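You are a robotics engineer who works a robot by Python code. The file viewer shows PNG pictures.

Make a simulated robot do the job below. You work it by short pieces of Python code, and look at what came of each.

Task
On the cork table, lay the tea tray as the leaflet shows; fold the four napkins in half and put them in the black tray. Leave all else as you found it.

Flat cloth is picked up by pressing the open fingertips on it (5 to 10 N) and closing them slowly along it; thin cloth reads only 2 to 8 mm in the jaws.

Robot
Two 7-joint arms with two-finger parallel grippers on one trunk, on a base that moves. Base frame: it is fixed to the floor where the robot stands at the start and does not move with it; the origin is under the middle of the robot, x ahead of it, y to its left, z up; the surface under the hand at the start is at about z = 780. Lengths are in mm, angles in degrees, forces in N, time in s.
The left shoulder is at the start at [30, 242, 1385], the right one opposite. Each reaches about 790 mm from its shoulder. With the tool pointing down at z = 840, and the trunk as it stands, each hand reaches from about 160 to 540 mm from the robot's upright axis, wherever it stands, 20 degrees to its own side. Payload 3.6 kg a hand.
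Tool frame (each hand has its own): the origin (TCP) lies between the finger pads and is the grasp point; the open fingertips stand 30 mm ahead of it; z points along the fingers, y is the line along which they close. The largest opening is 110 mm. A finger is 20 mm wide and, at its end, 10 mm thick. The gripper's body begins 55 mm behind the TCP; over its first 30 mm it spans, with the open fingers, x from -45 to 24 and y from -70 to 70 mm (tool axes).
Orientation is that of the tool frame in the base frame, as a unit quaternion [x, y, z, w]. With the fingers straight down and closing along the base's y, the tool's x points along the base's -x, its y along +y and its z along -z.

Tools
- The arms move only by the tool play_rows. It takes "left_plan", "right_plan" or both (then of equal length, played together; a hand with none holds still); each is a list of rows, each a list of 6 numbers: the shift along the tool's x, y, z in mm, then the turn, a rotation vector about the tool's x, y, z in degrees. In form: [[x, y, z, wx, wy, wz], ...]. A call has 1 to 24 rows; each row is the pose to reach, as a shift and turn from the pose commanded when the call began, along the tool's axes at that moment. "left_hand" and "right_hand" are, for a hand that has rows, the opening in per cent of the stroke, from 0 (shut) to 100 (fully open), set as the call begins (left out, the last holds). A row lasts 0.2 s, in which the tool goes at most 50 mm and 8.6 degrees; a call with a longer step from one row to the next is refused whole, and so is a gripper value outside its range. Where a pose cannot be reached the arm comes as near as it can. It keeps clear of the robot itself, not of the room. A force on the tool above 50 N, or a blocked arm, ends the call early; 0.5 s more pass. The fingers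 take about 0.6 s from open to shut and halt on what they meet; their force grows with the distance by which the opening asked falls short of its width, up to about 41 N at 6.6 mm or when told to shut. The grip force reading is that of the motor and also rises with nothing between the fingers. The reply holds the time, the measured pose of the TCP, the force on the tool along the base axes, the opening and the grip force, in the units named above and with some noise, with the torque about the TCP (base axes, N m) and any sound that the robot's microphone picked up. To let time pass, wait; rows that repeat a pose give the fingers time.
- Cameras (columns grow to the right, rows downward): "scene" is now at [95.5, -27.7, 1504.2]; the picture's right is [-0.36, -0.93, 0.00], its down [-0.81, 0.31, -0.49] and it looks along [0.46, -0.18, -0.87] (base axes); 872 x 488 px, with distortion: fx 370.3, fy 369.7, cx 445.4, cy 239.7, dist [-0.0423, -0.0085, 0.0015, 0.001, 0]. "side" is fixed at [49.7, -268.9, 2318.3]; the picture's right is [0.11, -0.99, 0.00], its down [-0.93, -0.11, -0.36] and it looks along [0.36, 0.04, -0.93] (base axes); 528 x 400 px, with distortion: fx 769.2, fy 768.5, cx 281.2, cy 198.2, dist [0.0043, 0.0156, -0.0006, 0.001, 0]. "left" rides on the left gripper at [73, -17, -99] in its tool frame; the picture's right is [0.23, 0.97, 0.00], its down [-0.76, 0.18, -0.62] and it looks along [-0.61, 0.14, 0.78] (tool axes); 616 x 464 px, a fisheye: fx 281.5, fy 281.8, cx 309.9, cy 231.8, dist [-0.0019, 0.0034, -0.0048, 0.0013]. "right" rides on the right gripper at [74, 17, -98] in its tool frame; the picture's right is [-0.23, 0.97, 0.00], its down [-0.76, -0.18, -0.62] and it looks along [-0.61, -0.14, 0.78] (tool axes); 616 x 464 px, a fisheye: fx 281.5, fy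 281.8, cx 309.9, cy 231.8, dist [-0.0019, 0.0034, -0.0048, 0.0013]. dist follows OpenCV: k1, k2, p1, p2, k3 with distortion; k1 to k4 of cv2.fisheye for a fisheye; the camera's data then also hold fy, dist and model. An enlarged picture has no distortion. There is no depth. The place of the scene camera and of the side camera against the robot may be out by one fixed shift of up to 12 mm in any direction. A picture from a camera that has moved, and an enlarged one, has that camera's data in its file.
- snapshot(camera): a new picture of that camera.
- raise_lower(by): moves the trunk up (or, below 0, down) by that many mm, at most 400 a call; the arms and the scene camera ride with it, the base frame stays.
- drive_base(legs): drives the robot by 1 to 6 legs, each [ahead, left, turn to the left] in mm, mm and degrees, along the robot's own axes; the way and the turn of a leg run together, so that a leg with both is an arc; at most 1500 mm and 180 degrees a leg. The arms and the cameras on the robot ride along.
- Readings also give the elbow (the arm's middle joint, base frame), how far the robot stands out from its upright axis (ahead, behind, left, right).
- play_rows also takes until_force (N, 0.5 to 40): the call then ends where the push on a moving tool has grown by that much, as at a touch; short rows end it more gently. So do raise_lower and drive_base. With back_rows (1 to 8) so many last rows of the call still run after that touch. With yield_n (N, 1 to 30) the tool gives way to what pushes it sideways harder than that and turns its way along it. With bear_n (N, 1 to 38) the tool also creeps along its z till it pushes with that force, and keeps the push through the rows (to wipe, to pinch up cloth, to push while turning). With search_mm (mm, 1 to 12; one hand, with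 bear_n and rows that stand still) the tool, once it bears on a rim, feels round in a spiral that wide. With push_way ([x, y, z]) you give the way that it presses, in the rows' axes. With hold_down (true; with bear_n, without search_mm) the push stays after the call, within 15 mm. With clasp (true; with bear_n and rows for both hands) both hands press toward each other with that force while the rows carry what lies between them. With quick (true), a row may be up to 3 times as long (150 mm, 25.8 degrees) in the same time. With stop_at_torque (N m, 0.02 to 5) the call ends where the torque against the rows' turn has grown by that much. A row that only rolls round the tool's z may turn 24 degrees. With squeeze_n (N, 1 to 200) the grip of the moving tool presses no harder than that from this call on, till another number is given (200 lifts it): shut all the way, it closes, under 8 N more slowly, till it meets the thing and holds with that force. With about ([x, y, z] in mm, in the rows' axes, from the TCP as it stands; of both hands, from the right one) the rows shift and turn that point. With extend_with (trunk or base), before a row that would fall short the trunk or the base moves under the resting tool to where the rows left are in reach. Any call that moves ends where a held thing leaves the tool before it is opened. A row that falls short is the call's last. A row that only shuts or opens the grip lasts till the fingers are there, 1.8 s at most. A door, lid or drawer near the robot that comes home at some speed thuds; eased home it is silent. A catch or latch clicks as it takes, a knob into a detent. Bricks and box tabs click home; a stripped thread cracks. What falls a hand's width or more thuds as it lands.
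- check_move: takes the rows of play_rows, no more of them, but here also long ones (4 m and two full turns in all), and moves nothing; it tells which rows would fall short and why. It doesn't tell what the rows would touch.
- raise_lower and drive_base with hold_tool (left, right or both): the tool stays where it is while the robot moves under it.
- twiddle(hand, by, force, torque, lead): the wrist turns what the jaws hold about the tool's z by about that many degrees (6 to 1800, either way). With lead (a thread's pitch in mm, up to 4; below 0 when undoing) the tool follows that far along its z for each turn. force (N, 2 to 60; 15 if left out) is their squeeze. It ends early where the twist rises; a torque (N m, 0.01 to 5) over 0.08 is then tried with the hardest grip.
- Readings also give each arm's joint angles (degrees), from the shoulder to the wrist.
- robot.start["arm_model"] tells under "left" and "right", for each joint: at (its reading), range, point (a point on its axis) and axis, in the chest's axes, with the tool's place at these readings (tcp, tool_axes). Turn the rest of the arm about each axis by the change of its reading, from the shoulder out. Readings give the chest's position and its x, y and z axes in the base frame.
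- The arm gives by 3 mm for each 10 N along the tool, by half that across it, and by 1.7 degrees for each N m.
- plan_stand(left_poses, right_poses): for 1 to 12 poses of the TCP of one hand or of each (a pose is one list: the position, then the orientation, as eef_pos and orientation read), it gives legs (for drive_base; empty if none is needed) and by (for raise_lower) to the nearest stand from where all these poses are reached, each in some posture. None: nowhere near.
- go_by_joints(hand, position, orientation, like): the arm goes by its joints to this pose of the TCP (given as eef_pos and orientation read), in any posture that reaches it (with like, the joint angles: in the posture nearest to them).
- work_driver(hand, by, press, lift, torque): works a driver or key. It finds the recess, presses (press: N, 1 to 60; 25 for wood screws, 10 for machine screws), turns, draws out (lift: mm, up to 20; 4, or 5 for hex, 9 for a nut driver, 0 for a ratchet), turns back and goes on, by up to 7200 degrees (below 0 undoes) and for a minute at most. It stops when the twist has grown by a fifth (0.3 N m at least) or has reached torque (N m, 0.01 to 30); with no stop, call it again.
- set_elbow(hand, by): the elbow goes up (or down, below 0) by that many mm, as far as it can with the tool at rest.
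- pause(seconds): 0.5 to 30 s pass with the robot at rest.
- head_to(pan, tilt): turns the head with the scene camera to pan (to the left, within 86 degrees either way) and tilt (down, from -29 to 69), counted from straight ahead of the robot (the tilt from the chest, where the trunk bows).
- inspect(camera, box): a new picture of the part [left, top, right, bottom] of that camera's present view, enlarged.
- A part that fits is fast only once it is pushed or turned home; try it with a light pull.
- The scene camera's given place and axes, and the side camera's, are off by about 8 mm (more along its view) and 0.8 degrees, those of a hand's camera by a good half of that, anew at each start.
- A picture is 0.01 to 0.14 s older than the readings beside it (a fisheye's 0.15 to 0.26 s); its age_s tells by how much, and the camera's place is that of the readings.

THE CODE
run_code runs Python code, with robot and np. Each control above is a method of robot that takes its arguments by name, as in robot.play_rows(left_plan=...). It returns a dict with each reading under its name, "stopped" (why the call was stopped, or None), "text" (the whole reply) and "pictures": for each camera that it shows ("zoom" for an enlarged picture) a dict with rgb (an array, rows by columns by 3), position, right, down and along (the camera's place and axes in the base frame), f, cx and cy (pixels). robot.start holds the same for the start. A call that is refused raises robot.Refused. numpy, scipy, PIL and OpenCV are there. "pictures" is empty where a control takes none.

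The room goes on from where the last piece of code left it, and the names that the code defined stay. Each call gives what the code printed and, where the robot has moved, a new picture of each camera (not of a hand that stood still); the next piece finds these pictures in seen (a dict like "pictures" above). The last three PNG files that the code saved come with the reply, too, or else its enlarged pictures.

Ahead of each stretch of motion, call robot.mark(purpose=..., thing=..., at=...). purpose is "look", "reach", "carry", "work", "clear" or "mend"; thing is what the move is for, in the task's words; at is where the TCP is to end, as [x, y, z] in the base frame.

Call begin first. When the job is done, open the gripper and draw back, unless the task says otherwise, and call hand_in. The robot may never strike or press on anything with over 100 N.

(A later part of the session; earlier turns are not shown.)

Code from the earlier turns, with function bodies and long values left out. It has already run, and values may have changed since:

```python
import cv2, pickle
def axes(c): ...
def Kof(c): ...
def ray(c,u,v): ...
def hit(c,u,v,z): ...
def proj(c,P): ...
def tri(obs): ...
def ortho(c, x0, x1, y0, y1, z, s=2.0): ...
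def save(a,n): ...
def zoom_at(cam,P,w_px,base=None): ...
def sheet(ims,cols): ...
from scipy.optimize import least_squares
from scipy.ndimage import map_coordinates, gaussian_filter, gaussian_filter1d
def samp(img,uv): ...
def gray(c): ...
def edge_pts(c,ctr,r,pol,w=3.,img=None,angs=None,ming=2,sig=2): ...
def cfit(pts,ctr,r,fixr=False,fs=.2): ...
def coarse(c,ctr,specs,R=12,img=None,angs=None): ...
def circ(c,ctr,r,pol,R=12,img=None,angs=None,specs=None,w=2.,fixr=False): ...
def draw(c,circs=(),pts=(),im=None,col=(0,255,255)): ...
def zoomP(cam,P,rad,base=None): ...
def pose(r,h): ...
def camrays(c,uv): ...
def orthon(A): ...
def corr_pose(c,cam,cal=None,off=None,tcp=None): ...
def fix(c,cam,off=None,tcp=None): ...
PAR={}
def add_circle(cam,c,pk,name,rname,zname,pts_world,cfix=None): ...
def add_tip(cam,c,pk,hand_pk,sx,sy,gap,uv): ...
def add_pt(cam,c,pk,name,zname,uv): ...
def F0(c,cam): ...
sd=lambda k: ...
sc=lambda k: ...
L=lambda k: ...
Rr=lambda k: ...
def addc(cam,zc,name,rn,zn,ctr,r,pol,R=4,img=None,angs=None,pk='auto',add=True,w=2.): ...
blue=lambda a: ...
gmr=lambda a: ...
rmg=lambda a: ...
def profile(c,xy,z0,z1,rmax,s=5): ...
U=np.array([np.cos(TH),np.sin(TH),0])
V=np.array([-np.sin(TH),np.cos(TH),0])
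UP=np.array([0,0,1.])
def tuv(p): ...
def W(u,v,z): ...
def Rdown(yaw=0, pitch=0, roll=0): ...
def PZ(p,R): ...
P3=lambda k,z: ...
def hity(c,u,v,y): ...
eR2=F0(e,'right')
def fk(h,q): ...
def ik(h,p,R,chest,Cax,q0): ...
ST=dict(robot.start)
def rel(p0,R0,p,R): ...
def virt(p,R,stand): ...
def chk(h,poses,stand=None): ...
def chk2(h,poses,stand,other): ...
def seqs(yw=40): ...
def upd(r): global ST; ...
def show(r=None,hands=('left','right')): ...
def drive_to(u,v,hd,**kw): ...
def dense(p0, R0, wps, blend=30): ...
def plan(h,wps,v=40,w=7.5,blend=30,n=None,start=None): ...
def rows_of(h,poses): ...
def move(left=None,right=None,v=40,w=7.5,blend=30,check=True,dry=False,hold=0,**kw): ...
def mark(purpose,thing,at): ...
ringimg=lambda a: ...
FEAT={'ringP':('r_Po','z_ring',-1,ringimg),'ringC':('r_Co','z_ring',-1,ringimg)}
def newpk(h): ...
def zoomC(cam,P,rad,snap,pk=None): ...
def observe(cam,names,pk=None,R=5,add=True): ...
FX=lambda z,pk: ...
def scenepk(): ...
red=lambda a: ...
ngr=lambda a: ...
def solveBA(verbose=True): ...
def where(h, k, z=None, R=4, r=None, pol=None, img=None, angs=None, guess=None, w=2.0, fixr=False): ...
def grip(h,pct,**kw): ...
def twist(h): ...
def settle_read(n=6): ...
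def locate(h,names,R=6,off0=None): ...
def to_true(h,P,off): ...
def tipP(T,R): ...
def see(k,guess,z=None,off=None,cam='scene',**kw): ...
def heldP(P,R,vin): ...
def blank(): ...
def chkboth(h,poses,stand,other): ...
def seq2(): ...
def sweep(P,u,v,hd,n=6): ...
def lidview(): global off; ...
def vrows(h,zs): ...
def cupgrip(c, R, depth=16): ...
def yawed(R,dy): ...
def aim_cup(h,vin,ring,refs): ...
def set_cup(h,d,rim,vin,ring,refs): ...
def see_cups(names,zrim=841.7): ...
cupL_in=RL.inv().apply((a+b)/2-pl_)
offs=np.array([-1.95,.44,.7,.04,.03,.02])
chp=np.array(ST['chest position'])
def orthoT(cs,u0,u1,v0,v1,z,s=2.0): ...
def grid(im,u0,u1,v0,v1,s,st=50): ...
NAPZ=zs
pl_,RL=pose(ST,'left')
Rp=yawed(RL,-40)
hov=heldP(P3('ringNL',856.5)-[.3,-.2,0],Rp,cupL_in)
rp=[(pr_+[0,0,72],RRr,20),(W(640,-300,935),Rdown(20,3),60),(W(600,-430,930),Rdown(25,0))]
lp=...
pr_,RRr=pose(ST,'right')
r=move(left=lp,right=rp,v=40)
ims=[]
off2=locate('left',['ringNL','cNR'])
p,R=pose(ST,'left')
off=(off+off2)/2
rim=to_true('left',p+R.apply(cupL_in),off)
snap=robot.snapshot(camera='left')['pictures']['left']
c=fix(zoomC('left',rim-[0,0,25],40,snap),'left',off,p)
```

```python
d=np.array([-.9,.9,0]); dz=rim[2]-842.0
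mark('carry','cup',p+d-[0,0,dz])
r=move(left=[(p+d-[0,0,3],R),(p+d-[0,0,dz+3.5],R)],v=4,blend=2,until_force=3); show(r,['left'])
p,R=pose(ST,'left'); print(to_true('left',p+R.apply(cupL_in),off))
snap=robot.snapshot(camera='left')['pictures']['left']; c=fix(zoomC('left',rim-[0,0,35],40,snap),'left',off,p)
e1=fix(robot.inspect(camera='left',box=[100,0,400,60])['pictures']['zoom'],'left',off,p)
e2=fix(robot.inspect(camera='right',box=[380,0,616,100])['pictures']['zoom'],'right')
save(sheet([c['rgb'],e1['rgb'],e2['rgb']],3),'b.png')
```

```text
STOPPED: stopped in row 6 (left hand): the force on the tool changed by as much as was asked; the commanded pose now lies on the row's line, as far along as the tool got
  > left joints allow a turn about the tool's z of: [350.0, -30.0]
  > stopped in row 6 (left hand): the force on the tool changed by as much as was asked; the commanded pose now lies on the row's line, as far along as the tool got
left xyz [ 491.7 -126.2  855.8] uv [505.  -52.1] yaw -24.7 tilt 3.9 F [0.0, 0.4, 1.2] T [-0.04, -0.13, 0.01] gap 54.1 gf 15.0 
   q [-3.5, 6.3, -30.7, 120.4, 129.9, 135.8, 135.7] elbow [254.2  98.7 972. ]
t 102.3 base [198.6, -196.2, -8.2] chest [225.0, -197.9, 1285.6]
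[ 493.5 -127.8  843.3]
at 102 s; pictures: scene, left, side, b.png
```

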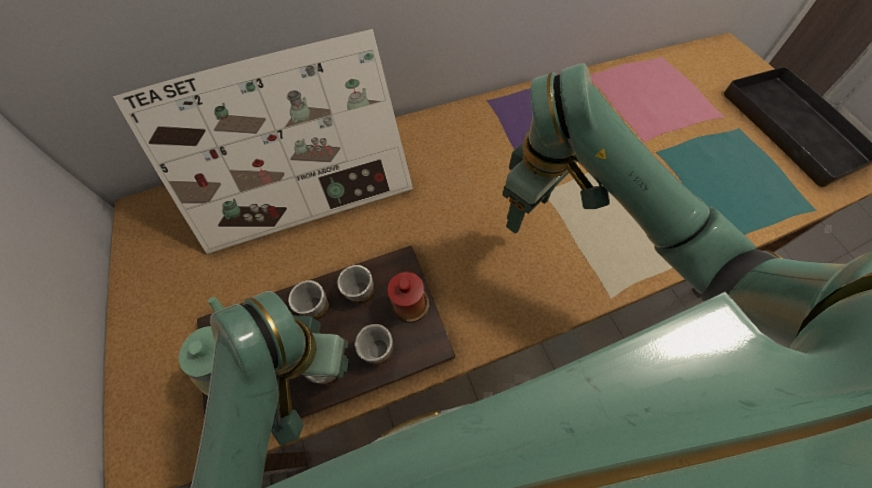

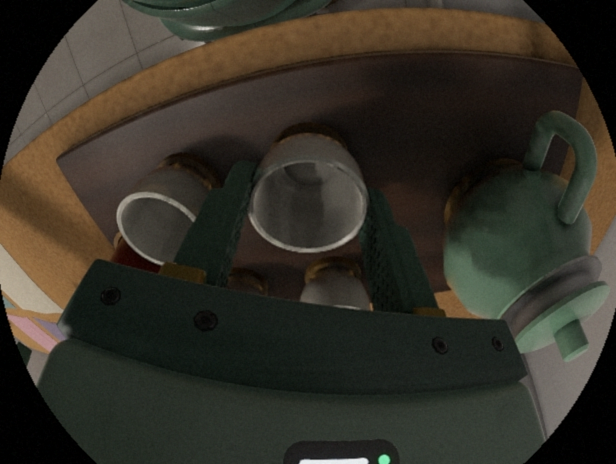

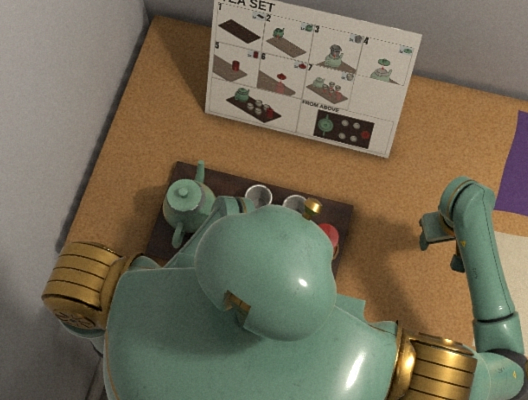

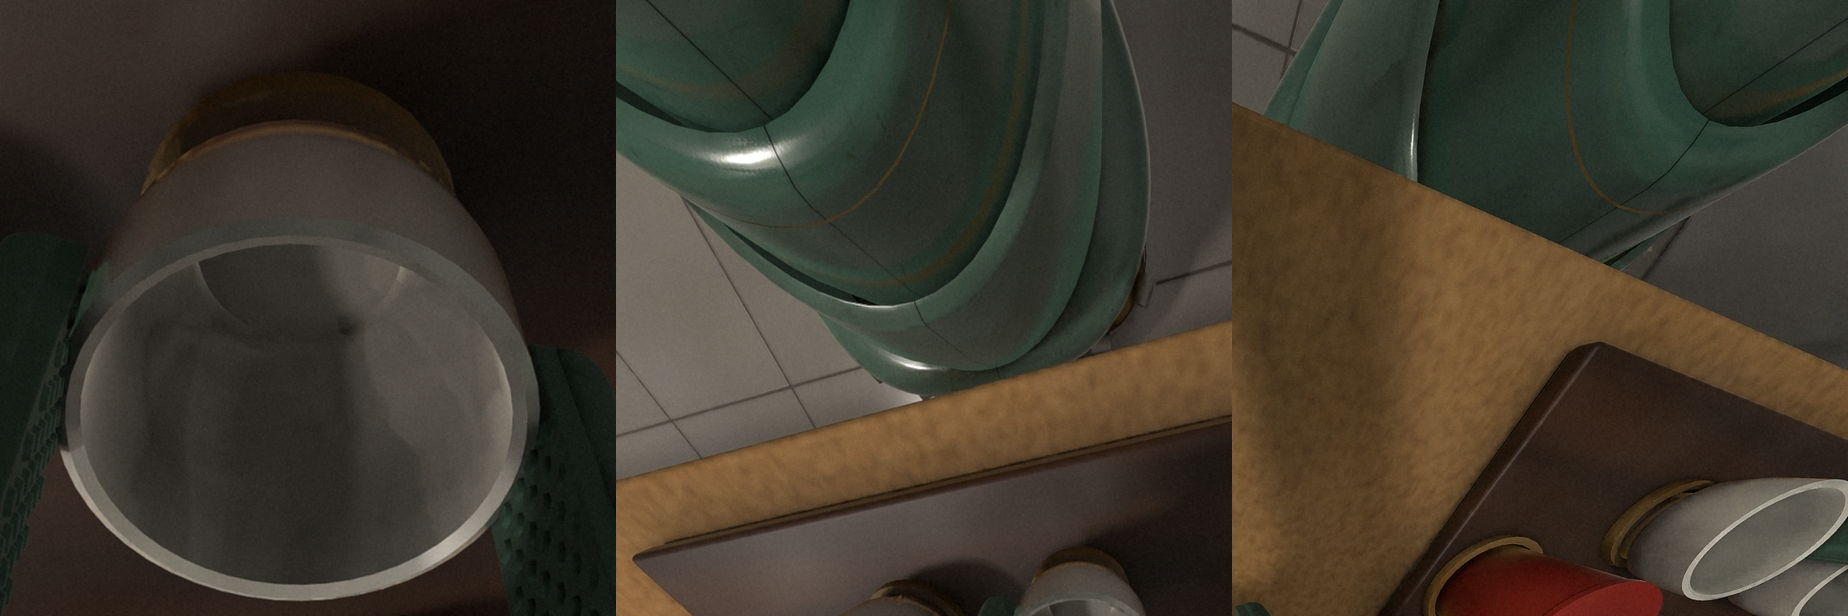

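```python
for a,b in [((150,126),(475,122)),((213,222),(384,207)),((180,188),(420,186))]:
    P,er=tri([(e1,*a),(e2,*b)]); print(tuv(P),er)
print('room corner',[tuv(hit(NAPZ[3],620,185,z)) for z in (0,80)], tuv(hit(NAPZ[3],860,300,80)), 'door',tuv(hit(NAPZ[3],570,178,0)))
def chkpair(seq,stand):
    args={}
    for i,h in enumerate(('left','right')):
        p0,R0=pose(ST,h); args[h+'_plan']=[rel(p0,R0,*virt(*s[i],stand)) for s in seq]
    return robot.check_move(**args)['text']
def pair(uc,v,z,sp=190,yl=0,yr=0,pl=0,pr=0): return ((W(uc+sp/2,v,z),Rdown(yl,pl)),(W(uc-sp/2,v,z),Rdown(yr,pr)))
import re
for dz in (-100,-160):
  for hd in (-20,-35,-50):
    for ub in (180,220):
        s=''
        for dv in range(50,-551,-50):
            t=chkpair([pair(575,dv,930),pair(575,dv,809),pair(575,dv,965),pair(635,dv,965),pair(635,dv,825)],(ub,0,hd,dz)); s+=' %d'%dv if t.startswith('every') else ' .'
        print(dz,hd,ub,s)
```

```text
[ 324.9 -162.4  660.3] [2.2, 2.2]
[ 345.9 -163.4  634. ] [2.1, 2.1]
[ 341.8 -163.6  653.6] [4.5, 4.5]
room corner [array([ 1072. , -3019.8,     0. ]), array([ 1030.2, -2857.7,    80. ])] [  683.2 -2973.7    80. ] door [ 1120.9 -2950.2     0. ]
-100 -20 180  . . . . . . . . . . . . .
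-100 -20 220  . . . . . . . . . . . . .
-100 -35 180  . . . . . . . . . . . . .
-100 -35 220  . . . . . . . . . . . . .
-100 -50 180  . . . . . . . . . . . . .
-100 -50 220  . . . . . . . . . . . . .
-160 -20 180  . . . . . . . . . . . . .
-160 -20 220  . . . . . . . . . . . . .
-160 -35 180  . . . . . . . . . . . . .
-160 -35 220  . . . . . . . . . . . . .
-160 -50 180  . . . . . . . . . . . . .
-160 -50 220  . . . . . . . . . . . . .
at 102 s; pictures: scene, side
```

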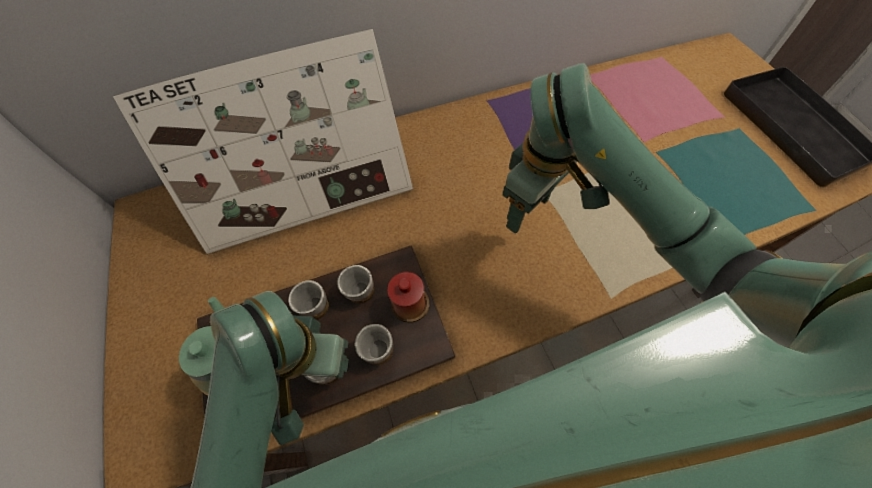

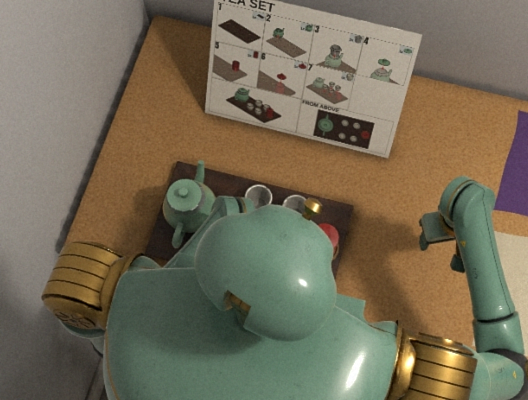

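```python
for hd,dv in [(-35,-150),(-35,-250),(-50,-300),(-50,-400),(-20,-100)]:
    for z in (930,809):
        print(hd,dv,z,chkpair([pair(575,dv,z)],(220,0,hd,-100))[:330])
```

```text
-35 -150 930 every row is in reach
-35 -150 809 left hand would fall short: row 1 (row 1: the arm would meet the robot's body; short by 38.0 mm and 13.0 degrees; another posture of the arm reaches the last pose; with extend_with the robot looks for a place from which the rows are in reach)
-35 -250 930 left hand would fall short: row 1 (row 1: the arm would meet the robot's body; short by 33.0 mm and 8.0 degrees; another posture of the arm reaches the last pose; with extend_with the robot looks for a place from which the rows are in reach)
-35 -250 809 left hand would fall short: row 1 (row 1: the arm would meet the robot's body; short by 93.0 mm and 23.0 degrees; another posture of the arm reaches the last pose; with extend_with the robot looks for a place from which the rows are in reach)
-50 -300 930 left hand would fall short: row 1 (row 1: the arm would meet the robot's body; short by 6.0 mm and 2.0 degrees; another posture of the arm reaches the last pose; with extend_with the robot looks for a place from which the rows are in reach)
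-50 -300 809 left hand would fall short: row 1 (row 1: the arm would meet the robot's body; short by 84.0 mm and 26.0 degrees; another posture of the arm reaches the last pose; with extend_with the robot looks for a place from which the rows are in reach)
-50 -400 930 left hand would fall short: row 1 (row 1: the arm would meet the robot's body; short by 84.0 mm and 20.0 degrees; another posture of the arm reaches the last pose; with extend_with the robot looks for a place from which the rows are in reach)
-50 -400 809 left hand would fall short: row 1 (row 1: the arm would meet the robot's body; short by 141.0 mm and 33.0 degrees; the last pose is in reach with the trunk moved by -150.0 mm; with extend_with the robot looks for a place from which the rows are in reach)
-20 -100 930 every row is in reach
-20 -100 809 left hand would fall short: row 1 (row 1: the arm would meet the robot's body; short by 41.0 mm and 9.0 degrees; another posture of the arm reaches the last pose; with extend_with the robot looks for a place from which the rows are in reach)
at 102 s; pictures: scene, side
```

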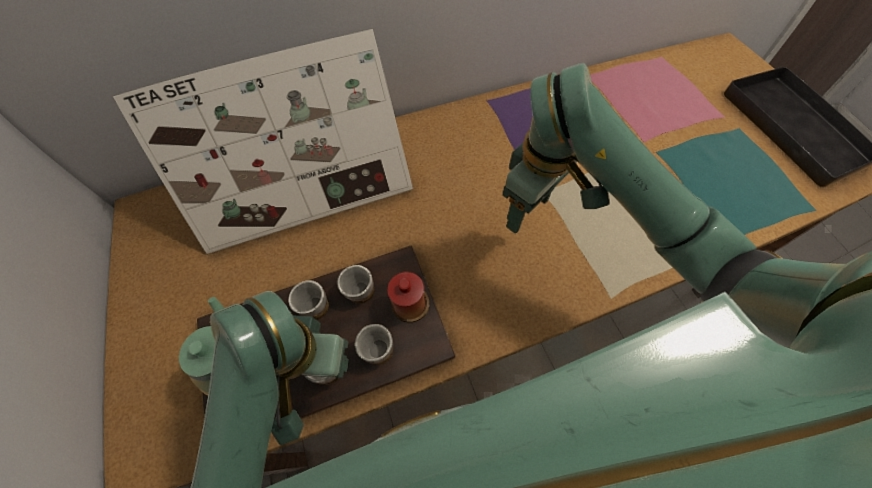

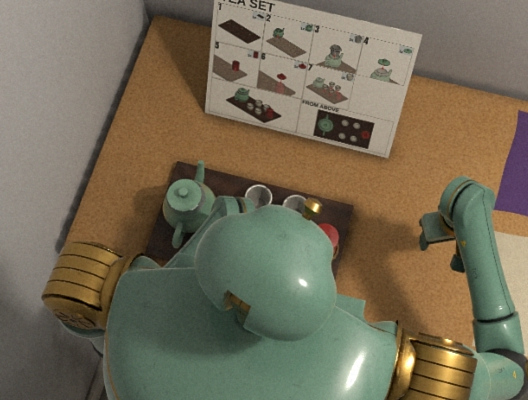

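```python
def pair(uc,v,z,sp=190,pl=0,pr=0,ang=0):
    # hands face each other along the fold line; ang 0: left hand far, right near; ang 90: side by side
    f=np.cos(np.radians(ang))*U+np.sin(np.radians(ang))*V; c=W(uc,v,z-30); Rl=Rdown(ang-180,pl); Rr_=Rdown(ang,pr)
    return ((tipP(c+f*sp/2,Rl),Rl),(tipP(c-f*sp/2,Rr_),Rr_))
for dz in (-100,-170):
  for hd in (-10,-20,-35,-50):
    for ub in (200,250):
        s=''
        for dv in range(100,-551,-50):
            t=chkpair([pair(575,dv,930),pair(575,dv,809),pair(575,dv,960),pair(635,dv,960),pair(635,dv,825)],(ub,0,hd,dz)); s+=' %d'%dv if t.startswith('every') else ' .'
        print(dz,hd,ub,s)
print('side by side')
for dz in (-100,-170,-250):
    for ub in (250,285):
        print(dz,ub,[ (uc,chkpair([pair(uc-80,0,900,ang=90,pl=5,pr=5),pair(uc,0,830,ang=90,pl=5,pr=5),pair(uc,0,807,ang=90,pl=5,pr=5),pair(uc-100,0,960,ang=90,pl=5,pr=5)],(ub,0,0,dz))[:5]) for uc in (575,700,780,820,862)])
```

```text
-100 -10 200  . . . . . . . . . . . . . .
-100 -10 250  . . . . . . . . . . . . . .
-100 -20 200  . . . . -100 -150 . . . . . . . .
-100 -20 250  . . . . . -150 -200 . . . . . . .
-100 -35 200  . . . . . -150 -200 . . . . . . .
-100 -35 250  . . . . . -150 -200 -250 . . . . . .
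-100 -50 200  . . . . . . . . . . . . . .
-100 -50 250  . . . . . . -200 -250 -300 -350 . . . .
-170 -10 200  . . . . . . . . . . . . . .
-170 -10 250  . . . . . . . . . . . . . .
-170 -20 200  . . . . . . . . . . . . . .
-170 -20 250  . . . . . . . . . . . . . .
-170 -35 200  . . . . -100 -150 -200 -250 . . . . . .
-170 -35 250  . . . . . . . . . . . . . .
-170 -50 200  . . . . . . . . -300 -350 . . . .
-170 -50 250  . . . . . . -200 -250 -300 -350 . . . .
side by side
-100 250 [(575, 'every'), (700, 'every'), (780, 'every'), (820, 'left '), (862, 'left ')]
-100 285 [(575, 'left '), (700, 'every'), (780, 'every'), (820, 'every'), (862, 'left ')]
-170 250 [(575, 'left '), (700, 'every'), (780, 'every'), (820, 'every'), (862, 'left ')]
-170 285 [(575, 'left '), (700, 'left '), (780, 'every'), (820, 'every'), (862, 'every')]
-250 250 [(575, 'left '), (700, 'left '), (780, 'left '), (820, 'left '), (862, 'every')]
-250 285 [(575, 'left '), (700, 'left '), (780, 'left '), (820, 'left '), (862, 'left ')]
at 102 s; pictures: scene, side
```

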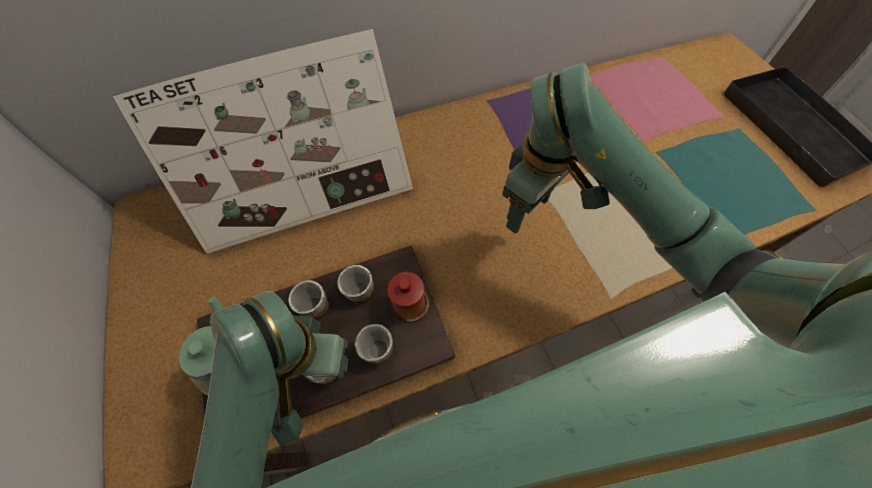

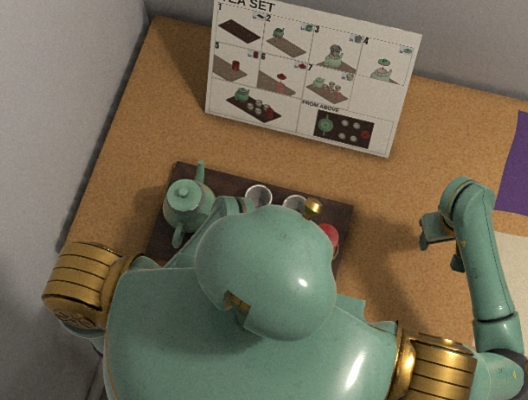

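```python
print('upper column at z=660',[tuv(hit(e1,*uv,660))[:2]-[225,-160] for uv in [(0,95),(60,125),(150,126),(200,85),(232,0)]],[tuv(hit(e2,*uv,660))[:2]-[225,-160] for uv in [(438,0),(445,70),(530,122),(612,78)]])
print('middle top',[tuv(hit(e2,*uv,640))[:2]-[225,-160] for uv in [(345,0),(338,90),(350,180)]])
STN={'cream':(245,-391,-50,-100)}
def vpair(pp,stand): return [virt(*x,stand) for x in pp]
rdy=vpair(pair(575,-666,972),STN['cream']); print([(tuv(x[0])) for x in rdy])
pl_,RL=pose(ST,'left'); pr_,RRr=pose(ST,'right')
lp=[(pl_+[0,0,50],RL,25),(W(590,-45,962),Rdown(-55,2),50),rdy[0]]
rp=[(W(590,-330,955),Rdown(35),60),rdy[1]]
move(left=lp,right=rp,v=42,w=8.2,dry=True)
print(np.array([np.r_[tuv(a[0]),tuv(b[0])] for a,b in zip(plan('left',lp,42,8.2),plan('right',rp,42,8.2,n=len(plan('left',lp,42,8.2))))]))
```

```text
upper column at z=660 [array([ 78.2, -61.9]), array([ 89.2, -43. ]), array([97.5, -3.3]), array([93.6, 25.8]), array([80.8, 50.7])] [array([ 81.3, -63.1]), array([ 94.3, -37.7]), array([95.7, 28.2]), array([76.9, 54.6])]
middle top [array([ 79.2, -99.9]), array([100.2, -78.3]), array([122.7, -40.5])]
[array([708.5, -13.4, 972.4]), array([ 587.1, -159.5,  972.4])]
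16 every row is in reach
[[ 505.   -52.1  875.8  599.8 -421.4  931.6]
 [ 515.4  -51.3  910.6  597.8 -403.5  936.2]
 [ 529.3  -50.1  921.9  595.9 -385.6  940.7]
 [ 551.5  -48.2  936.5  594.1 -367.7  945.2]
 [ 576.1  -45.2  949.9  592.6 -349.7  949.2]
 [ 598.2  -41.4  958.4  591.3 -331.5  952.6]
 [ 608.9  -39.2  961.4  590.3 -313.2  955.7]
 [ 619.8  -36.8  963.7  589.6 -294.8  958.3]
 [ 630.8  -34.1  965.4  589.1 -276.4  960.4]
 [ 642.4  -31.   966.6  588.8 -258.   962.4]
 [ 654.8  -27.7  967.7  588.5 -239.5  964.2]
 [ 667.2  -24.4  968.8  588.2 -221.1  966.1]
 [ 679.6  -21.1  969.9  587.8 -202.6  968. ]
 [ 692.   -17.8  971.   587.5 -184.1  969.9]
 [ 704.4  -14.5  972.   587.2 -165.7  971.8]
 [ 708.5  -13.4  972.4  587.1 -159.5  972.4]]
at 102 s; pictures: scene, side
```

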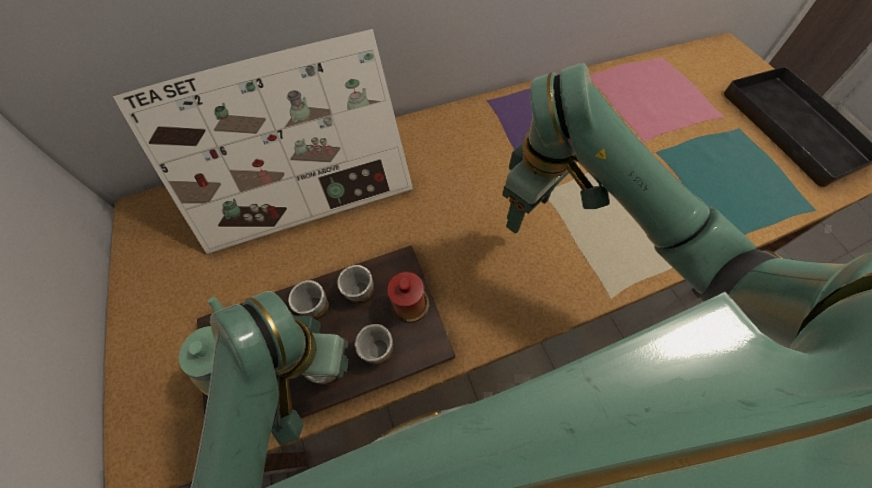

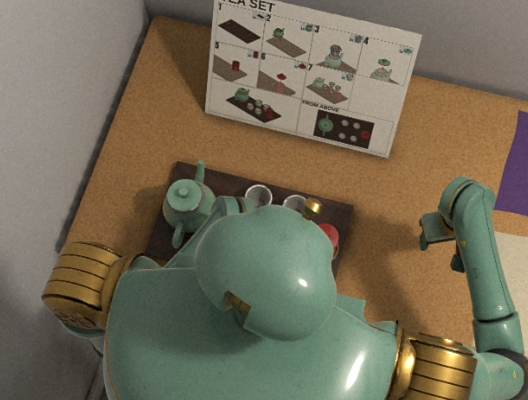

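```python
mark('clear','cup',pl_+[0,0,50])
r=grip('left',61)
pl_,RL=pose(ST,'left'); lp[0]=(pl_+[0,0,50],RL,25)
mark('reach','cream napkin',W(670,-666,809))
r=move(left=lp,right=rp,v=42,w=8.2); show(r)
print(sweep(ST['left_elbow'],245,-391,-50)); print(sweep(pose(ST,'left')[0],245,-391,-50))
e1=fix(robot.inspect(camera='left',box=[0,60,300,300])['pictures']['zoom'],'left'); save(e1['rgb'],'a.png')
```

```text
> left joints allow a turn about the tool's z of: [200.0, -160.0]
  > right joints allow a turn about the tool's z of: [40.0, -310.0]
left xyz [ 699.2 -118.4  973.2] uv [709.  -13.8] yaw -130.0 tilt 0.2 F [-0.6, 0.2, 0.1] T [-0.03, -0.09, 0.0] gap 67.0 gf 0.1 
   q [45.2, 16.1, -37.8, 90.7, 156.9, 149.5, 28.7] elbow [ 488.6  148.8 1070.1]
right xyz [ 557.  -243.7  972.4] uv [ 586.9 -158.7] yaw 50.4 tilt 0.1 F [0.0, -0.2, -0.1] T [0.03, -0.01, 0.0] gap 67.0 gf 0.0 
   q [42.2, 4.0, -56.8, 103.6, 143.9, 163.8, 125.1] elbow [ 477.5 -400.9 1048. ]
t 106.7 base [198.6, -196.2, -8.2] chest [225.2, -197.7, 1286.0]
[[ 488.6  148.8 1070.1]
 [ 559.1   55.6 1070.1]
 [ 612.3  -48.5 1070.1]
 [ 646.5 -160.3 1070.1]
 [ 660.7 -276.4 1070.1]
 [ 654.3 -393.2 1070.1]]
[[ 709.   -13.8  973.2]
 [ 747.8 -143.   973.2]
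 [ 763.4 -277.   973.2]
 [ 755.4 -411.7  973.2]
 [ 723.9 -543.   973.2]
 [ 670.  -666.7  973.2]]
at 107 s; pictures: scene, right, left, side, a.png
```

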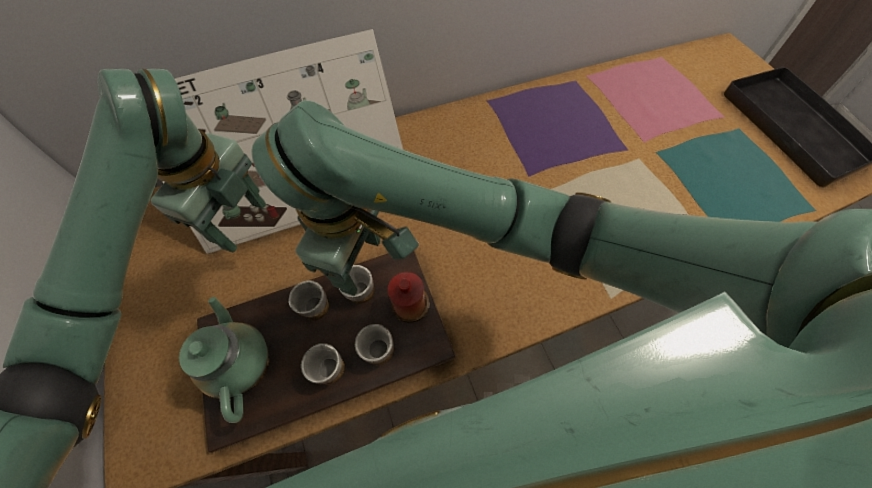

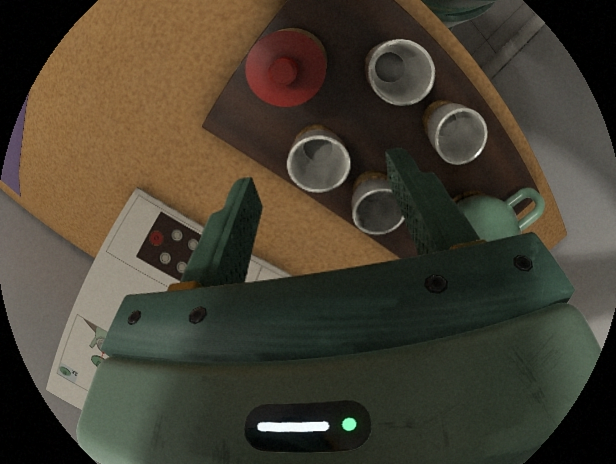

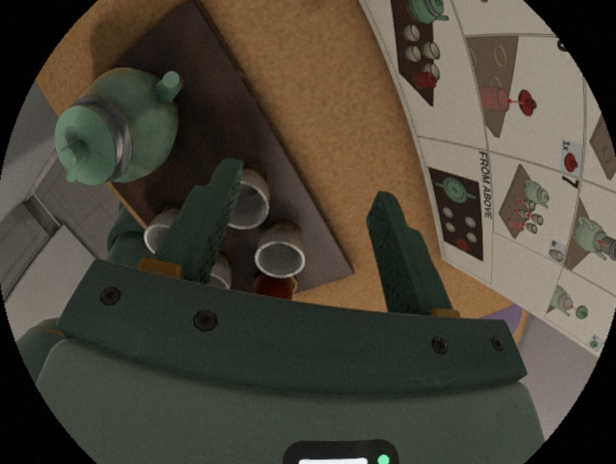

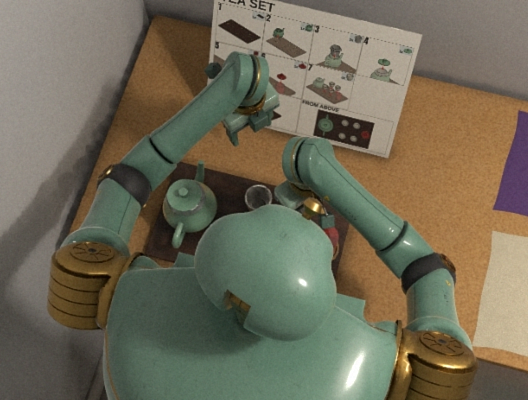

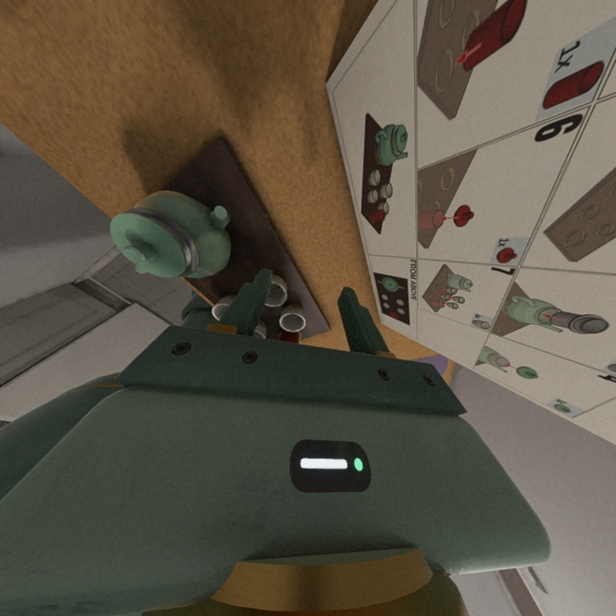

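```python
PAR['cNL']=PAR['ringNL'].copy(); FEAT['cNL']=FEAT['cNR']; ims=[]
for k in('NL','NR','FL'): see('c'+k,PAR['ring'+k],841.8,offs); print('   ring',PAR['ring'+k])
z=fix(robot.inspect(camera='scene',box=[160,250,470,460])['pictures']['zoom'],'scene',offs,chp); save(z['rgb'],'a.png')
pts=[W(u,v,0) for u in(-150,0,150,300,450,600) for v in range(-400,-1501,-200)]
save(draw(eR2,pts=pts),'b.png')
```

```text
scene cNL [ 493.9 -127.3  841.8] r 27.83 (27.82) n 90
   ring [ 493.4 -127.5]
scene cNR [ 481.9 -208.3  841.8] r 27.83 (27.82) n 90
   ring [ 481.1 -208.1]
scene cFL [ 602.  -144.6  841.8] r 27.82 (27.82) n 90
   ring [ 601.5 -144. ]
at 107 s; pictures: a.png, b.png
```

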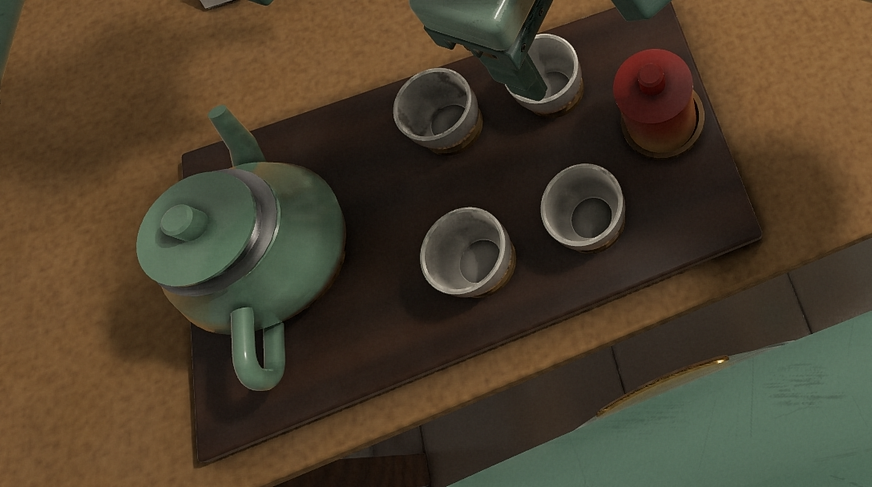

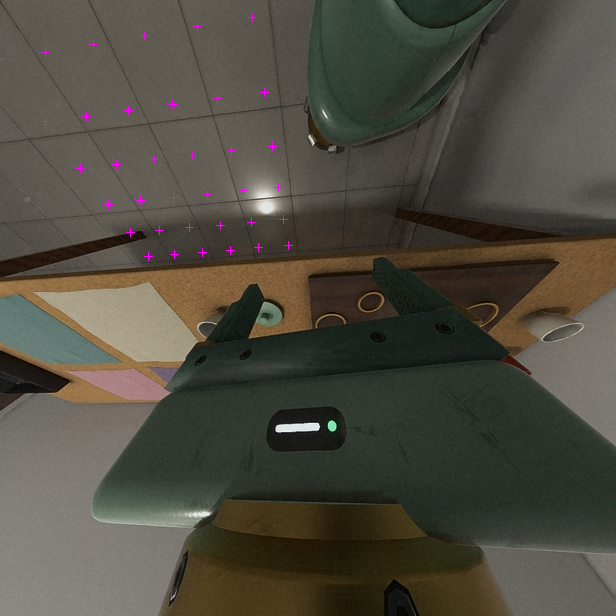

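```python
mark('reach','cream napkin',W(670,-666,809))
r=drive_to(245,-391,-50); show(r); print(tuv(ST['robot x, y, heading'][:2]))
```

```text
left xyz [ 570.7 -748.1  972.7] uv [ 675.  -655.5] yaw 181.0 tilt 0.3 F [-0.1, 0.4, 0.3] T [-0.05, -0.02, -0.01] gap 67.0 gf 0.0 
   q [45.1, 16.0, -37.8, 90.7, 156.9, 149.5, 28.8] elbow [ 652.6 -381.8 1068.9]
right xyz [ 382.7 -723.2  972. ] uv [ 485.4 -658.7] yaw 1.4 tilt 0.1 F [0.0, 0.2, 0.1] T [-0.01, 0.0, 0.0] gap 67.0 gf 0.2 
   q [42.0, 4.0, -56.7, 103.7, 143.9, 163.8, 125.1] elbow [ 231.1 -734.9 1047.2]
t 109.4 base [180.1, -417.2, -57.6] chest [200.4, -442.2, 1286.1]
[ 239.8 -386. ]
at 109 s; pictures: scene, right, left, side
```

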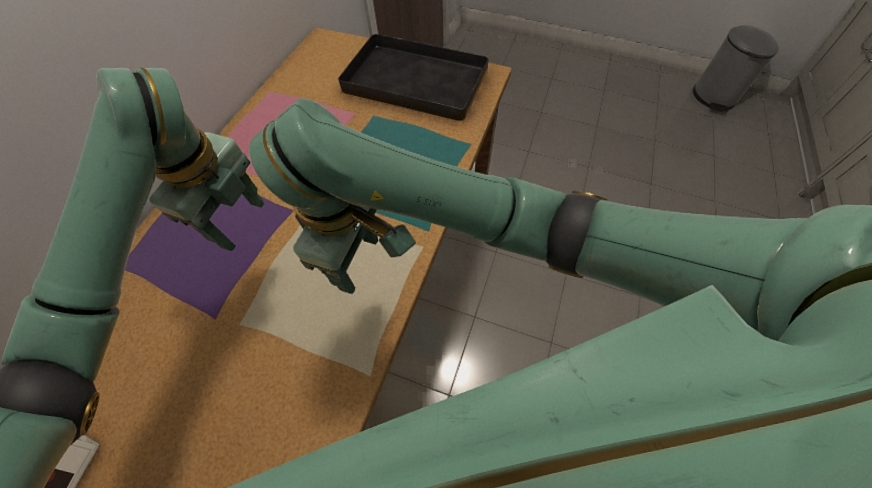

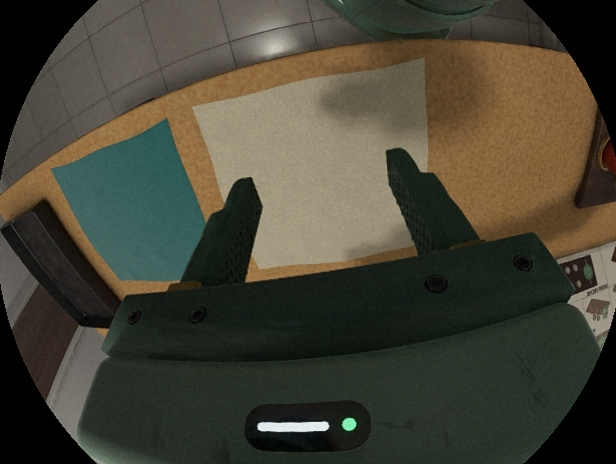

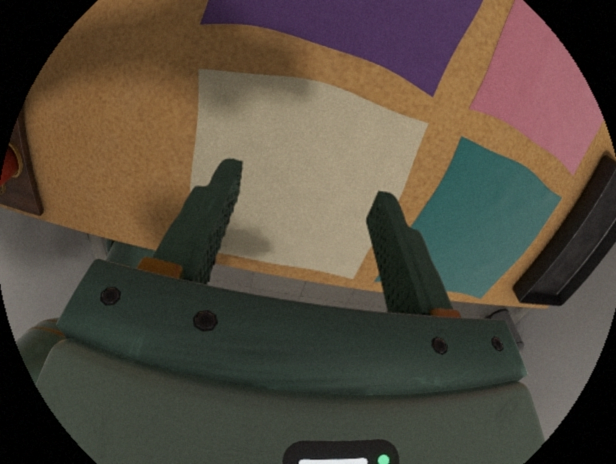

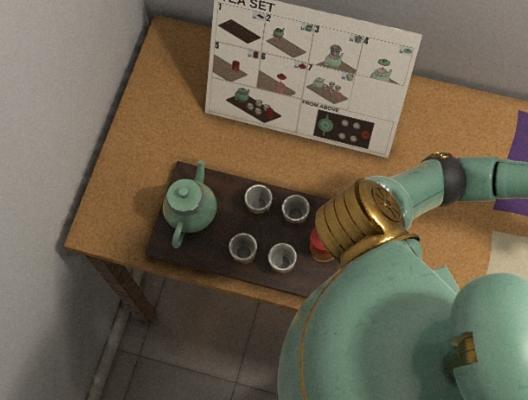

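```python
from scipy import ndimage as ndi
BOX=(400,1030,-1130,-490); SC=2.
def px2uv(rc,box=BOX,s=SC): rc=np.atleast_2d(rc); return np.stack([box[1]-(rc[:,0]+.5)/s,box[3]-(rc[:,1]+.5)/s],1)
def uv2px(uv,box=BOX,s=SC): uv=np.atleast_2d(uv); return np.stack([(box[1]-uv[:,0])*s-.5,(box[3]-uv[:,1])*s-.5],1)
O=orthoT(NAPZ[:3],*BOX,780,SC).astype(float); br=gaussian_filter(O[...,2],1)/(gaussian_filter(O[...,0],1)+1)
lab,n=ndi.label(ndi.binary_opening(br>.6,iterations=3)); NAP={}
for k,c in dict(cream=(575,-666),teal=(574,-952),purple=(862,-665),pink=(862,-953)).items():
    rc=uv2px(np.array(c))[0].astype(int); m=ndi.binary_fill_holes(lab==lab[rc[0],rc[1]])
    cnt=max(cv2.findContours(m.astype(np.uint8),cv2.RETR_EXTERNAL,cv2.CHAIN_APPROX_NONE)[0],key=len)[:,0,::-1]; E=px2uv(cnt); cen=px2uv(np.argwhere(m)).mean(0)
    cor=np.array([E[np.argmax((E-cen)@np.array(d))] for d in((1,1),(1,-1),(-1,-1),(-1,1))])
    P=px2uv(np.argwhere(m)); midv=[(u,P[np.abs(P[:,0]-u)<1,1].mean()) for u in cen[0]+np.arange(-105,106,15)]; midu=[(v,P[np.abs(P[:,1]-v)<1,0].mean()) for v in cen[1]+np.arange(-105,106,15)]
    NAP[k]=dict(E=E,cen=cen,cor=cor,midv=np.array(midv),midu=np.array(midu)); print(k,cen,cor.ravel(),'area',m.sum()/SC**2); print('   midv',np.array(midv)[:,1],'\n   midu',np.array(midu)[:,1])
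def handortho(h,box,z=780,s=1.6):
    c=fix(robot.snapshot(camera=h)['pictures'][h],h); return orthoT(c,*box,z,s)
def outline(im,E,box,s,col=(255,0,255)):
    im=im.copy()
    for r_,c_ in uv2px(E[::12],box,s): cv2.circle(im,(int(round(c_)),int(round(r_))),1,col,-1)
    return im
bx=(400,760,-850,-490)
save(sheet([grid(outline(handortho(h,bx),NAP['cream']['E'],bx,1.6),*bx,1.6) for h in('left','right','scene')],3),'a.png')
```

```text
cream [ 576.4 -665.8] [ 695.2 -540.2  697.8 -785.8  449.8 -785.8  447.2 -540.2] area 61214.0
   midv [-664.5 -664.8 -664.5 -664.8 -665.2 -666.3 -667.  -667.6 -668.  -668.2 -668.  -667.2 -666.2 -664.8 -663.2] 
   midu [574.8 575.5 576.  577.1 578.  578.8 579.2 579.  578.8 578.4 577.9 577.  575.8 574.5 572.9]
teal [ 575.8 -953.3] [  701.2  -833.8   690.8 -1079.8   442.2 -1066.8   452.8  -821.8] area 61609.5
   midv [-946.  -947.2 -948.2 -949.5 -950.9 -952.4 -953.5 -955.2 -956.  -956.9 -957.5 -957.5 -957.5 -957.  -956.6] 
   midu [567.8 569.6 571.8 573.6 575.7 576.9 578.  578.5 578.8 578.9 578.8 578.8 578.8 578.6 578. ]
purple [ 864.  -666.2] [ 991.8 -549.8  976.2 -794.8  728.8 -777.2  743.2 -531.8] area 61560.5
   midv [-656.9 -658.4 -659.8 -661.5 -663.2 -664.9 -666.2 -667.8 -669.2 -670.2 -671.  -671.6 -671.7 -671.8 -671.7] 
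   midu [854.5 856.2 858.  860.8 863.  864.9 866.1 866.7 867.2 867.4 867.6 868.2 868.2 868.4 868.1]
pink [ 863.2 -953.4] [  984.2  -831.8   981.2 -1074.8   734.8 -1070.8   736.8  -826.8] area 60610.5
   midv [-950.  -950.5 -951.  -951.2 -952.2 -953.2 -954.2 -955.2 -955.9 -956.2 -956.2 -955.8 -955.2 -954.1 -953.2] 
   midu [859.2 860.2 861.4 862.8 864.4 865.3 865.6 865.8 865.9 865.6 864.9 864.5 863.8 863.  861.6]
at 109 s; pictures: a.png
```

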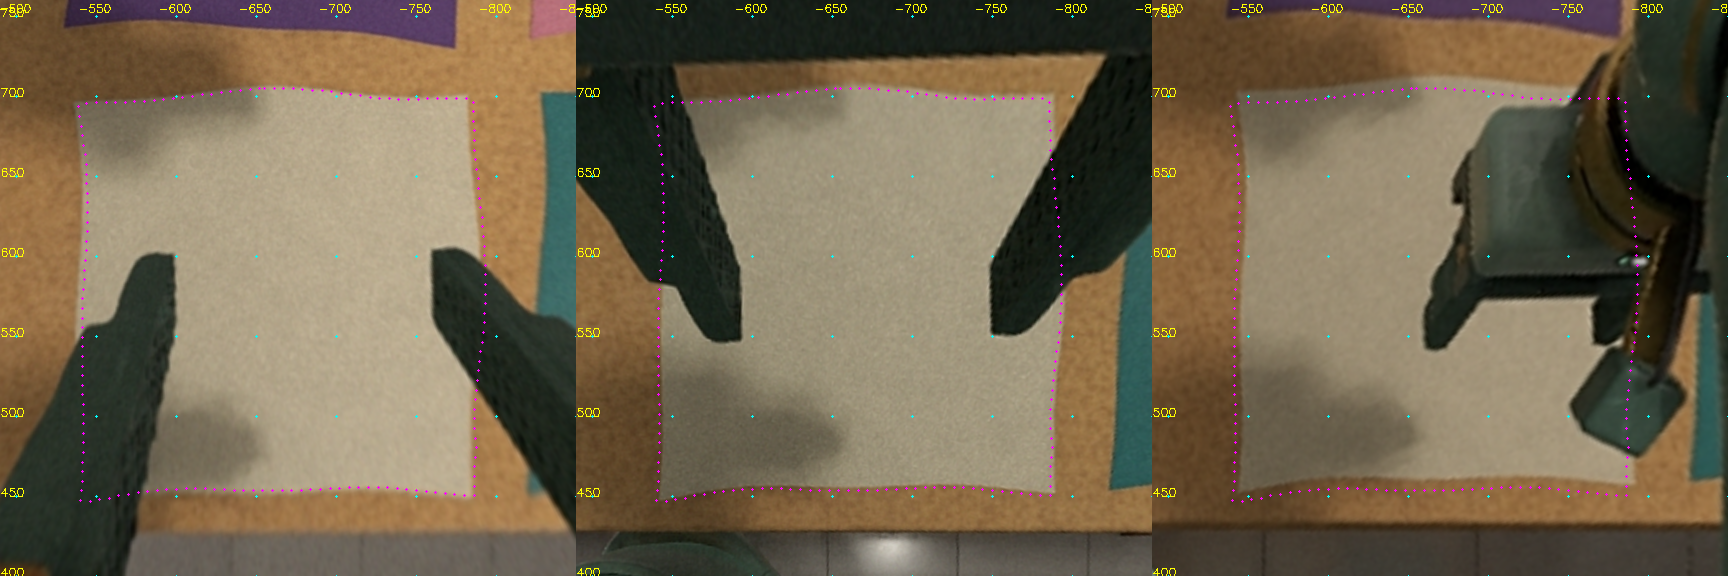

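```python
def pinchpts(k,mode='u',sp=190):
    N=NAP[k]; c=N['cen']
    if mode=='u':
        f=np.polyfit(*N['midv'].T,1); pts=[np.array([u,np.polyval(f,u)]) for u in (c[0]+sp/2,c[0]-sp/2)]
    else:
        f=np.polyfit(*N['midu'].T,1); pts=[np.array([np.polyval(f,v),v]) for v in (c[1]+sp/2,c[1]-sp/2)]
    d=pts[0]-pts[1]; return pts,np.degrees(np.arctan2(d[1],d[0]))
def pairpts(pts,ang,ztip,pitch=0):
    Rl=Rdown(ang-180,pitch); Rr_=Rdown(ang,pitch); zt=np.broadcast_to(ztip,2)
    return ((tipP(W(*pts[0],zt[0]),Rl),Rl),(tipP(W(*pts[1],zt[1]),Rr_),Rr_))
def napshift(h,k,near,rad=190):
    # where the hand's camera sees the napkin, against the traced outline: shift (u,v) and height
    c=fix(robot.snapshot(camera=h)['pictures'][h],h); E=NAP[k]['E']; Es=gaussian_filter1d(E,6,axis=0,mode='wrap'); T=np.roll(Es,-10,0)-np.roll(Es,10,0); Nn=np.stack([T[:,1],-T[:,0]],1); Nn/=np.linalg.norm(Nn,axis=1)[:,None]
    Nn*=np.sign(((Es-NAP[k]['cen'])*Nn).sum(1))[:,None]; keep=(np.linalg.norm(Es-near,axis=1)<rad)&(np.min(np.linalg.norm(Es[:,None]-NAP[k]['cor'][None],axis=2),1)>12); idx=np.where(keep)[0][::6]
    a=c['rgb'].astype(float); img=np.clip(gaussian_filter(a[...,2],.7)/(gaussian_filter(a[...,0],.7)+1),.3,.8); lum=a.mean(2); rs=np.arange(-12,12,.2); rows=[]
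    for i in idx:
        q=Es[i]+rs[:,None]*Nn[i]; P=q[:,:1]*U+q[:,1:]*V+780*UP; uv=proj(c,P); v=samp(img,uv); l=samp(lum,uv)
        if np.isnan(v).any() or v[:8].mean()<.6 or not .31<v[-8:].mean()<.56 or l[-8:].mean()<45 or l[:8].mean()<45: continue
        mid=(v[:8].mean()+v[-8:].mean())/2; rows.append((Es[i],Nn[i],rs[np.argmax(v<mid)]))
    Ei=np.array([x[0] for x in rows]); Ni=np.array([x[1] for x in rows]); di=np.array([x[2] for x in rows]); cc=tuv(c['position'])
    def f(x): 
        d=Ei-near; return np.r_[((x[:2]+x[2]*(Ei-cc[:2])/(cc[2]-780)+np.radians(x[3])*np.stack([-d[:,1],d[:,0]],1))*Ni).sum(1)-di,x[2]/3,x[3]/.3]
    s=least_squares(f,np.zeros(4),loss='soft_l1',f_scale=.7); x=s.x
    print(h,k,'shift',x[:2],'dz %.1f turn %.2f n %d rms %.2f'%(x[2],x[3],len(di),np.sqrt((s.fun**2).mean())),'normals',np.abs(Ni).sum(0))
    return x
pts,ang=pinchpts('cream'); print(pts,ang)
sh=[napshift(h,'cream',pts[i])[:2] for i,h in enumerate(('left','right'))]
pp=pairpts([pts[i]+sh[i] for i in(0,1)],ang,797)
mark('reach','cream napkin',pp[0][0]-[0,0,18])
r=move(left=[pp[0]],right=[pp[1]],v=40,left_hand=36,right_hand=36); show(r)
sh=[napshift(h,'cream',pts[i],150) for i,h in enumerate(('left','right'))]
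```

```text
[array([ 671.4, -666.5]), array([ 481.4, -665.5])] -0.30865175277328205
left cream shift [1.6 3.2] dz 0.6 turn -0.03 n 145 rms 0.22 normals [79.6 75.3]
right cream shift [ 1.5 -1.9] dz 0.6 turn -0.00 n 149 rms 0.19 normals [77.4 79.7]
  > left joints allow a turn about the tool's z of: [210.0, -60.0]
  > right joints allow a turn about the tool's z of: [10.0, -320.0]
left xyz [ 567.6 -755.6  827. ] uv [ 673.1 -663.4] yaw 179.7 tilt 0.3 F [-0.2, 0.5, 0.4] T [-0.07, -0.04, 0.0] gap 39.8 gf 0.1 
   q [30.2, -3.7, -14.4, 69.6, 143.7, 117.7, 23.9] elbow [ 543.6 -404.2 1018.1]
right xyz [ 379.4 -732.2  826.4] uv [ 483.5 -668.1] yaw -0.4 tilt 0.4 F [0.3, 0.1, 0.1] T [0.0, 0.04, 0.01] gap 39.1 gf 0.1 
   q [19.3, -5.5, -40.2, 85.4, 141.5, 125.6, 128.6] elbow [ 198.7 -626.4  993. ]
t 110.9 base [180.1, -417.2, -57.6] chest [200.4, -443.0, 1286.1]
left cream shift [ 3.4 -0.6] dz -0.4 turn -0.05 n 138 rms 0.25 normals [78.3 69.2]
right cream shift [ 0.8 -1.8] dz -1.8 turn 0.06 n 141 rms 0.12 normals [76.9 71.7]
at 111 s; pictures: scene, right, left, side
```

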